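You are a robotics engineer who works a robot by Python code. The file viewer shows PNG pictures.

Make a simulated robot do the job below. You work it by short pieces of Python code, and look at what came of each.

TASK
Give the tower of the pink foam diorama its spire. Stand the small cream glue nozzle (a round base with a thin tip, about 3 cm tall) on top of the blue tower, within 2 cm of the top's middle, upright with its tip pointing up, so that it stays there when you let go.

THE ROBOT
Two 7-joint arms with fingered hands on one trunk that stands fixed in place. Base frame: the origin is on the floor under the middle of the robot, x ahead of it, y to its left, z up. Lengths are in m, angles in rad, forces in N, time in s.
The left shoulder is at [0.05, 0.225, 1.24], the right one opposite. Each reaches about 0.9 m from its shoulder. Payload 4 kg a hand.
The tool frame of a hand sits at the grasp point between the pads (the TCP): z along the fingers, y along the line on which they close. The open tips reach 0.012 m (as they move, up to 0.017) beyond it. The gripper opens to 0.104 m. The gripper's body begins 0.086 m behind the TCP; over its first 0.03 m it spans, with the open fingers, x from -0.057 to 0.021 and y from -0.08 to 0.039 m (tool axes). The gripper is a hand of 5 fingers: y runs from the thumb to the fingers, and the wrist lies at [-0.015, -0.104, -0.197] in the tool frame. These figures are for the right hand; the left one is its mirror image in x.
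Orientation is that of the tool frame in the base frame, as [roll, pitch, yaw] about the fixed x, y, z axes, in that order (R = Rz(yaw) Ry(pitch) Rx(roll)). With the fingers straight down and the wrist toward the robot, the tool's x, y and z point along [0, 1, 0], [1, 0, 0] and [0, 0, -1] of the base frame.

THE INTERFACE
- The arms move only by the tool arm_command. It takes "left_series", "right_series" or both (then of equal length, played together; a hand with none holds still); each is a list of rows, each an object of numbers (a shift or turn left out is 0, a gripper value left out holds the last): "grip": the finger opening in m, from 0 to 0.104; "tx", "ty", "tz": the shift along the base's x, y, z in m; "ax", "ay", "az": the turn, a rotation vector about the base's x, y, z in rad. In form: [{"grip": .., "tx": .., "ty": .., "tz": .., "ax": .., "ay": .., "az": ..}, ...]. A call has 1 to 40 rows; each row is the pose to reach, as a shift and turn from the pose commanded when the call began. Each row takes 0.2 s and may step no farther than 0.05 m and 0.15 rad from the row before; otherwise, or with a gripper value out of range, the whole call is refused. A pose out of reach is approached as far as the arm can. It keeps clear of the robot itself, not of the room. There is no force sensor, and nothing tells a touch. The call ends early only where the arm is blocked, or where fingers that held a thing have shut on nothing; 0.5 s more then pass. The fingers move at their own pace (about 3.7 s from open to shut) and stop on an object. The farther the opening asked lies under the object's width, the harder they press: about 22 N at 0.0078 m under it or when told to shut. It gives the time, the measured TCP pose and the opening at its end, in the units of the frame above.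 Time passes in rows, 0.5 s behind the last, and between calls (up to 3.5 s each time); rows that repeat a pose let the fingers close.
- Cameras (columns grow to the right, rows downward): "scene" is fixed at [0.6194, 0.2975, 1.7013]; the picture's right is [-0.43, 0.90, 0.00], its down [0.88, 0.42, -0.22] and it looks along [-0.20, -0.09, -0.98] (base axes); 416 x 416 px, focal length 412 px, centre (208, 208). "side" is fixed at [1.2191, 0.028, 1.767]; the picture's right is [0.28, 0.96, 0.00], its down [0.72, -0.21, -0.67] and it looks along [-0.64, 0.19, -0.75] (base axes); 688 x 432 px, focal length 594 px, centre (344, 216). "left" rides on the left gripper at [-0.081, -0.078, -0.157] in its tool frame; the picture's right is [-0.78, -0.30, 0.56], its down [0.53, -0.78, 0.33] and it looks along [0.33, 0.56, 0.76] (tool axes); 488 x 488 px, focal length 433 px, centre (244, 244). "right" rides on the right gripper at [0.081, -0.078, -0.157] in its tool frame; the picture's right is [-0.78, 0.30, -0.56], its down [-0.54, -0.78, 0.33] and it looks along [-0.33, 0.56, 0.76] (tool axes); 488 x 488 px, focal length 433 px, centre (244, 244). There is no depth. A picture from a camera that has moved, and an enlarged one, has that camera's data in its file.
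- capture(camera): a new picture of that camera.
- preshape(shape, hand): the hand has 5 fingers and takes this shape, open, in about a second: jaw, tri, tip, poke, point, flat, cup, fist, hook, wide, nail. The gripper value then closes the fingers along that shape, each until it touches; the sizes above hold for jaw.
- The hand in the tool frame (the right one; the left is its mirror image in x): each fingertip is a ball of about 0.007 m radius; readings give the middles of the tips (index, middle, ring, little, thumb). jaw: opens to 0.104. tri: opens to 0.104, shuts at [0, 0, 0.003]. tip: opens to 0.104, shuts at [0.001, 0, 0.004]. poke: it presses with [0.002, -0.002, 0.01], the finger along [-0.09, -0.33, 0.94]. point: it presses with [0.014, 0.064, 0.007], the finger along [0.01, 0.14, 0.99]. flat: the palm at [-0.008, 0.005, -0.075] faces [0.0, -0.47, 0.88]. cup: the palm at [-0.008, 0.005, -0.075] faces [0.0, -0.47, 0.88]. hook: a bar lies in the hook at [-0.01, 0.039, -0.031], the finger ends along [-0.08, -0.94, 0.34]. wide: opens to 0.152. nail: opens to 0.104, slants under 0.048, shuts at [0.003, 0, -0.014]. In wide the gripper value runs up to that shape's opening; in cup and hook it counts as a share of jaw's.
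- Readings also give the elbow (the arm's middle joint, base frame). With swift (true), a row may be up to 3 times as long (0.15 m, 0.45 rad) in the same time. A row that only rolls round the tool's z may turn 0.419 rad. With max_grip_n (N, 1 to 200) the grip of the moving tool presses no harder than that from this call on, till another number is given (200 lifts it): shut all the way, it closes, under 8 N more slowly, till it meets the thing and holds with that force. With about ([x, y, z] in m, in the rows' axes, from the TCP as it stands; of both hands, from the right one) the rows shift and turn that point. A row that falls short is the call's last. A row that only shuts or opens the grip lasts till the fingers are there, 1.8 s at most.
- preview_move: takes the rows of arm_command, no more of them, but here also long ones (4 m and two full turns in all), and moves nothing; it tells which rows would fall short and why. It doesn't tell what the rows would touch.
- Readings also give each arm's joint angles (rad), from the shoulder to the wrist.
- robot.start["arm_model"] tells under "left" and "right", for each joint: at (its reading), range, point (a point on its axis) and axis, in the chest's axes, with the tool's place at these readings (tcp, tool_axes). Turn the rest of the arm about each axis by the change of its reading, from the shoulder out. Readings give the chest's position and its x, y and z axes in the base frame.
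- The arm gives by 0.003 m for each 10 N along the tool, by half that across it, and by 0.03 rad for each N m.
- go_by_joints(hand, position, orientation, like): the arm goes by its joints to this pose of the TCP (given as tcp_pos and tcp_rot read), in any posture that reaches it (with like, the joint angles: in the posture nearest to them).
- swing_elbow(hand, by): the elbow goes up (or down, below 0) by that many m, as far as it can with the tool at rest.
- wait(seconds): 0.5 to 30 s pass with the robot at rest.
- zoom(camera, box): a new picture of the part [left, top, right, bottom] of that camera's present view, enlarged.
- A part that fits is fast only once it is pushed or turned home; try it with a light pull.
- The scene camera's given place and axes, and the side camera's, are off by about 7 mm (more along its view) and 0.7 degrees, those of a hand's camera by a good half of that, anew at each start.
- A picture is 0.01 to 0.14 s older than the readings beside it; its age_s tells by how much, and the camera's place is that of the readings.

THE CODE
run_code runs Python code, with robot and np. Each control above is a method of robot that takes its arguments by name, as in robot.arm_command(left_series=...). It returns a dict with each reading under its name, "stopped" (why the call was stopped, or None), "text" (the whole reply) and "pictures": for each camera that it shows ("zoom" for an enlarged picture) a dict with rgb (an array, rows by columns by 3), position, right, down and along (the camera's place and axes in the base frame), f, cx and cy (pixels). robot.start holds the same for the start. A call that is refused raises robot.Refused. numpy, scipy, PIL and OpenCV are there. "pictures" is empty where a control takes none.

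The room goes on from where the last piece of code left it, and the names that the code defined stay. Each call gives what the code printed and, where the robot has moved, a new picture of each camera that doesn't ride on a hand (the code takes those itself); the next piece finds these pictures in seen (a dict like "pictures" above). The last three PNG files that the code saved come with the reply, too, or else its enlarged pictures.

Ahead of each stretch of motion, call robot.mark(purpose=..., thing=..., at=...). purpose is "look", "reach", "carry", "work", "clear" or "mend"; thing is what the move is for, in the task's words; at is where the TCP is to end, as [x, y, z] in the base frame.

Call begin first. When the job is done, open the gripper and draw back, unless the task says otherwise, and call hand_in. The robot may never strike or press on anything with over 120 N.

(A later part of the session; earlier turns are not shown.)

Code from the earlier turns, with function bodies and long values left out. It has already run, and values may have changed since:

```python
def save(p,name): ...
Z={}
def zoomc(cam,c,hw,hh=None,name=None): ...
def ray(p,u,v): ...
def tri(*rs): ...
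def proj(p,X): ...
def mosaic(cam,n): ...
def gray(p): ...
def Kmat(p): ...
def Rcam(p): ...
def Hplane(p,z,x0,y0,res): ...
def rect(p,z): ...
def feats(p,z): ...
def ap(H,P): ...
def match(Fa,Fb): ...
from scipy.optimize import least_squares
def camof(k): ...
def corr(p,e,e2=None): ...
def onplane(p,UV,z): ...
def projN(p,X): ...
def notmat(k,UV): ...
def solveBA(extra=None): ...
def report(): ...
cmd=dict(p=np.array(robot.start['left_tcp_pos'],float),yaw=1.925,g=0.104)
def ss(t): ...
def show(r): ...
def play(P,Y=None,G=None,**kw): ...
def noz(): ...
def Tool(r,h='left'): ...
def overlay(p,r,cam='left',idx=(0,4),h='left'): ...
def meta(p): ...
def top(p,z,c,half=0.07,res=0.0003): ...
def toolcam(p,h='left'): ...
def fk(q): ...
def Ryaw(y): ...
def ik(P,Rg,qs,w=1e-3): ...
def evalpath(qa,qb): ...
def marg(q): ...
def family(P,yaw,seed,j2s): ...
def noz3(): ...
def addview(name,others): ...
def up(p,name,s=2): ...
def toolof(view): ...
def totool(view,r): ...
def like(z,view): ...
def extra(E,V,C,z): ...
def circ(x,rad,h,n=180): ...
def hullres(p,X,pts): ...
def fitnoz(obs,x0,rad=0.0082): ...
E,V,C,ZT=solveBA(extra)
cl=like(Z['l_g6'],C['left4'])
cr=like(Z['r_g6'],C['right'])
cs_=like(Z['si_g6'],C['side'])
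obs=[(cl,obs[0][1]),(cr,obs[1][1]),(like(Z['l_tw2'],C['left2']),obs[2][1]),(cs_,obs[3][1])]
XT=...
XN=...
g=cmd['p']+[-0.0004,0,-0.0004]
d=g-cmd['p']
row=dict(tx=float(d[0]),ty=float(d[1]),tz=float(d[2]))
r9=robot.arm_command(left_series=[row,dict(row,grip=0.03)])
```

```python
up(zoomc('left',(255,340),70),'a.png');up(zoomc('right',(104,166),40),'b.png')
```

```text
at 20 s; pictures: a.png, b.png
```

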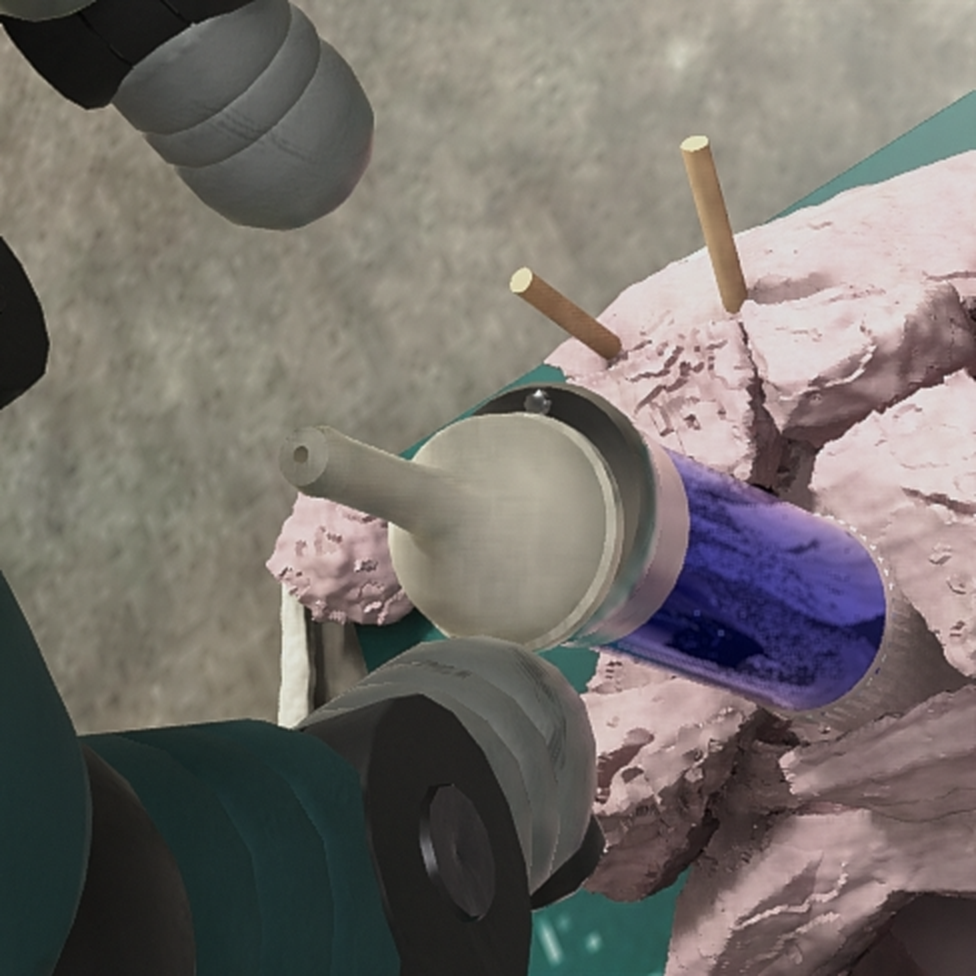

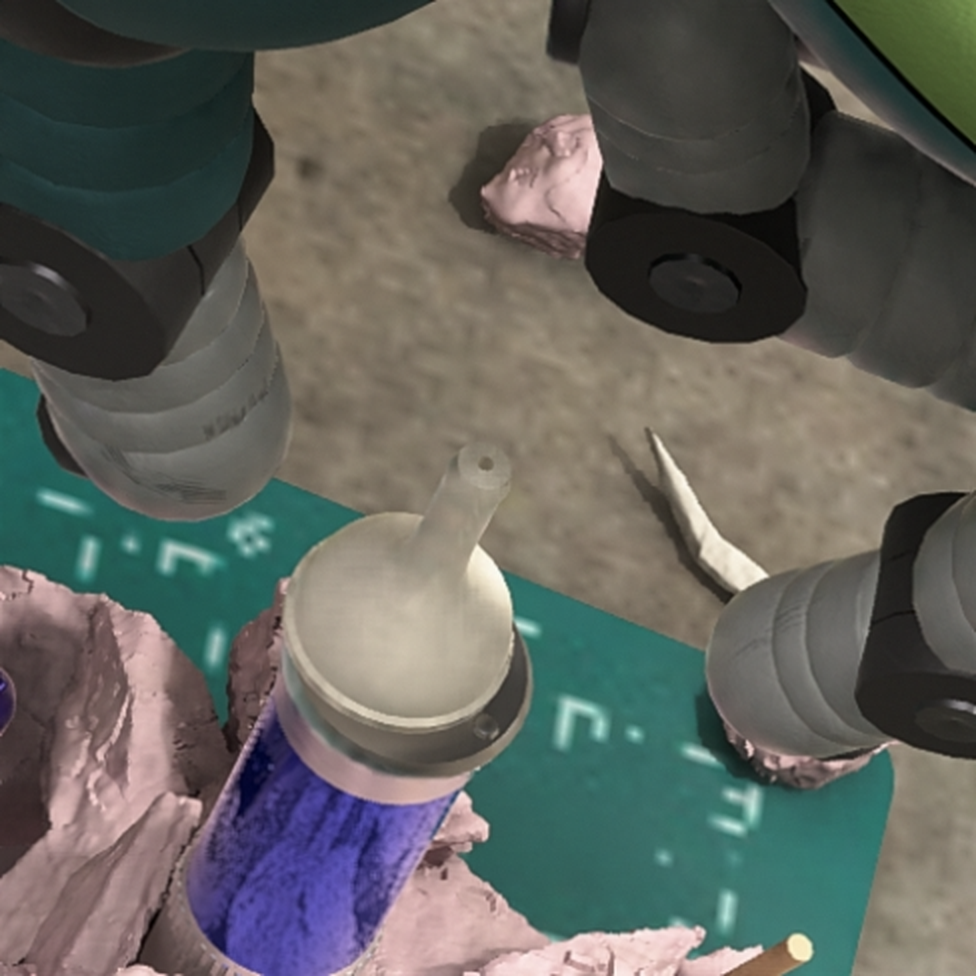

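```python
a=cmd['p'].copy();end=np.array([0.61,0.25,1.02]);b=a+[0,0,0.07];c=a+[-0.01,0.01,0.12]
n=12;T=ss(np.arange(1,n+1)/n)
P=[(1-t)**3*a+3*t*(1-t)**2*b+3*t*t*(1-t)*c+t**3*end for t in T]
pv=robot.preview_move(left_series=[dict(zip(('tx','ty','tz'),map(float,p-a))) for p in P]);print(pv['text']);assert pv['text'].startswith('every row')
robot.mark(purpose='clear',thing='small cream glue nozzle',at=[float(v) for v in end])
r10=play(P,None,[0.104]*n)
```

```text
every row is in reach
left fingertips at the last pose, as now bent (base frame): [[0.623, 0.232, 1.018], [0.613, 0.261, 1.067], [0.624, 0.273, 1.075], [0.633, 0.28, 1.081], [0.597, 0.269, 1.015]]
{'stopped': None, 'time': 23.0, 'left_tcp_pos': [0.6104, 0.2506, 1.0199], 'left_tcp_rot': [3.07, -0.002, 0.598], 'left_grip_width': 0.098, 'left_shape': 'tip', 'left_fingertips': [[0.0003, 0.0585, 0.0025], [0.0092, -0.0039, -0.0479], [0.0253, -0.0069, -0.0565], [0.0348, -0.008, -0.0623], [-0.0007, -0.059, 0.0024]], 'left_joint angles': [0.773, 0.524, -0.215, 1.51, -2.011, 1.614, 2.519], 'left_elbow': [0.2761, 0.3966, 1.0362], "left joints allow a turn about the tool's z of": [5.76, -0.698]}
at 23 s; pictures: scene, side
```

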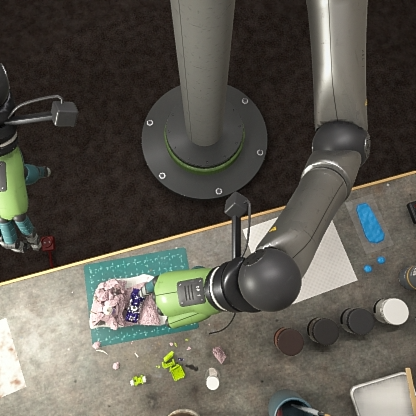

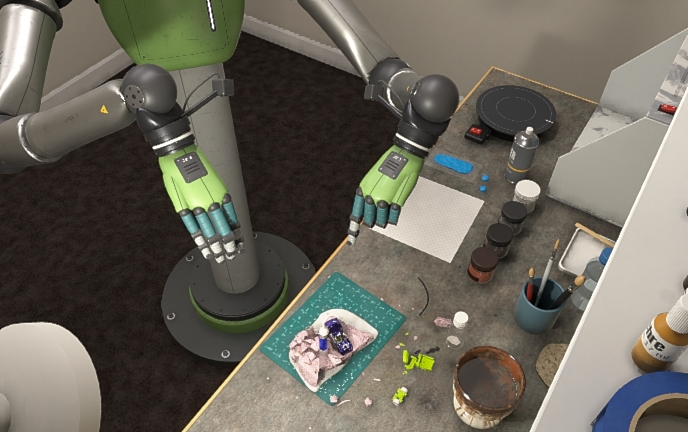

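```python
Z['e_si']=zoomc('side',(323,330),40,25);Z['e_sc']=zoomc('scene',(108,310),24);Z['e_r']=zoomc('right',(104,166),40)
up(Z['e_si'],'a.png');up(Z['e_sc'],'b.png');up(Z['e_r'],'c.png')
```

```text
at 23 s; pictures: a.png, b.png, c.png
```

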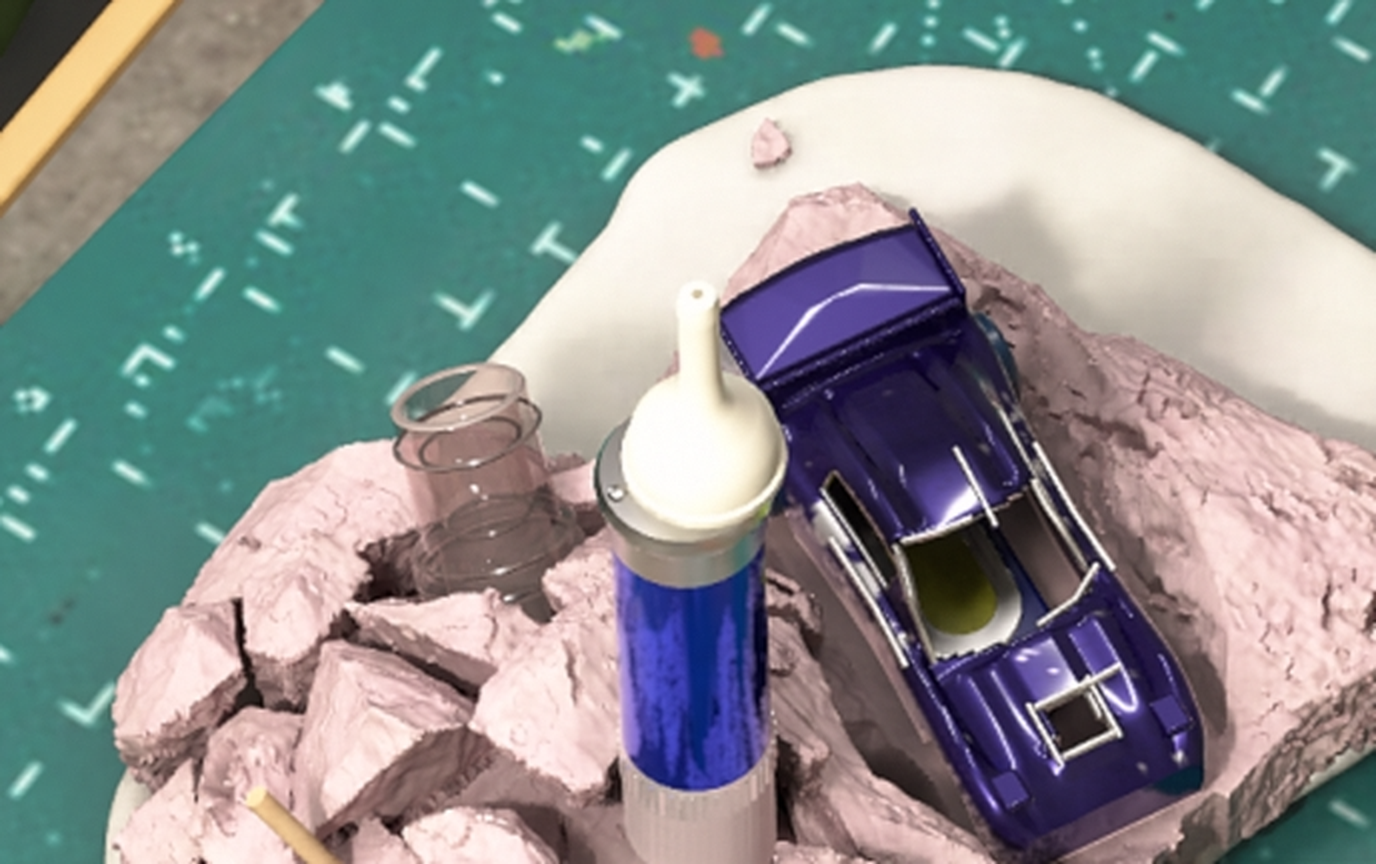

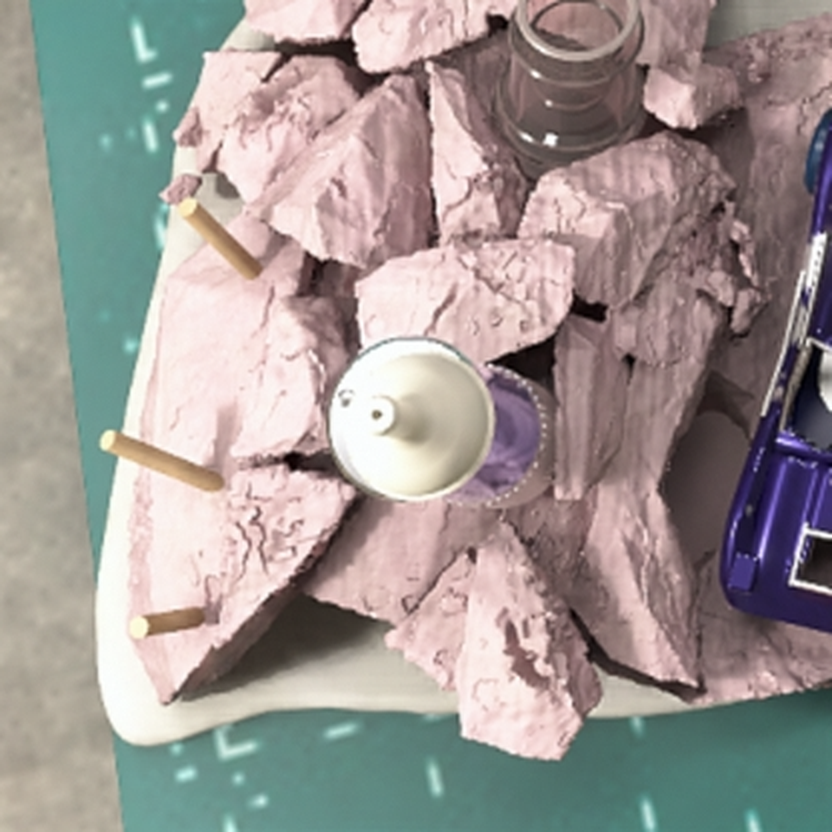

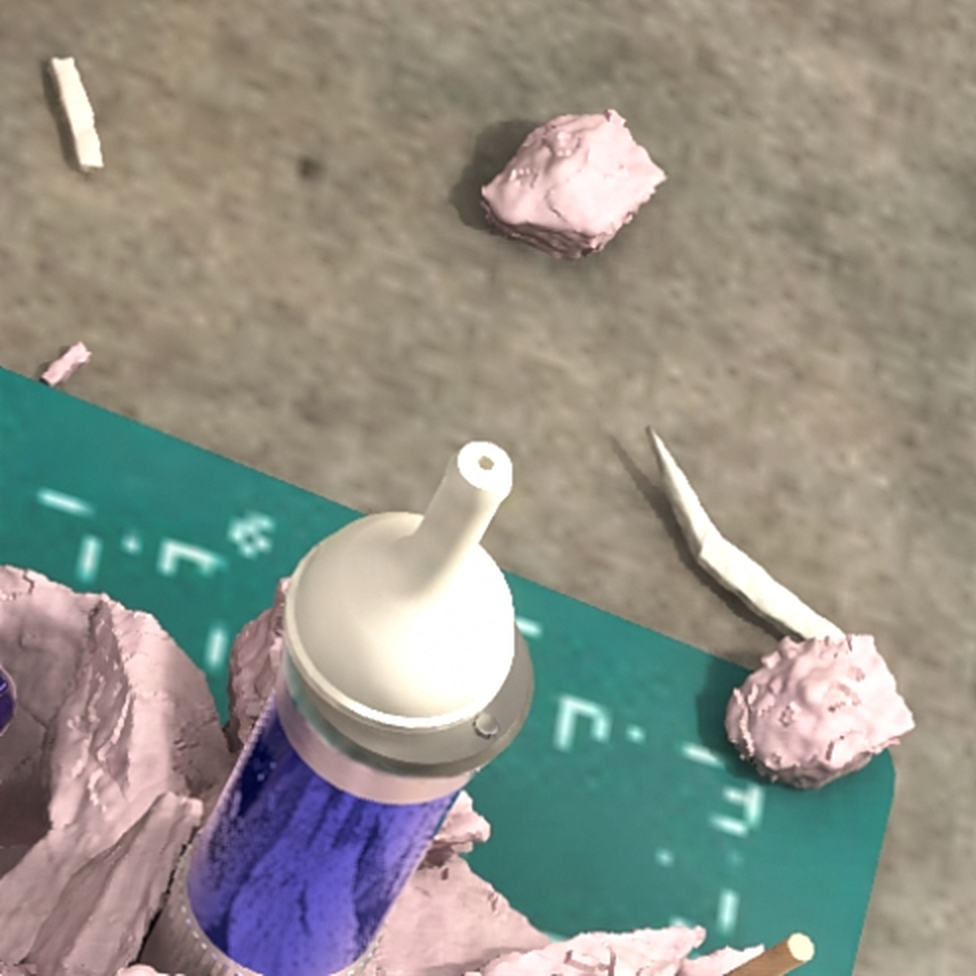

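```python
XF=fitnoz([(like(Z['e_r'],C['right']),[(285,610),(298,660),(345,710),(420,730),(480,712),(514,645)],(485,463)),
(like(Z['e_si'],C['side']),[(622,460),(650,510),(705,531),(765,505),(788,455)],(696,294)),
(like(Z['e_sc'],C['scene']),[(495,425),(425,498)],(376,415))],np.r_[XT[:5]],rad=0.0081)
print('offset mm',1000*np.linalg.norm(XF[:2]-XT[:2]),'dz mm',1000*(XF[2]-XT[2]),'tilt deg',np.degrees(np.linalg.norm(XF[3:5])))
```

```text
[ 0.7061  0.1364  0.877  -0.0181 -0.0896] [-0.2 -1.9 -1.2 -1.   1.8 -0.8  1.5 -0.5  0.8 -2.3  1.8 -0.7  1.4  1.1 -1.6  1.5 -3.5 -0.3 -0.6]
offset mm 1.9022183830989943 dz mm 0.31018400244986477 tilt deg 5.236647670334734
at 23 s; pictures: none, as the robot has not moved
```

Request:
hand_in()

```text
Handed in.
```

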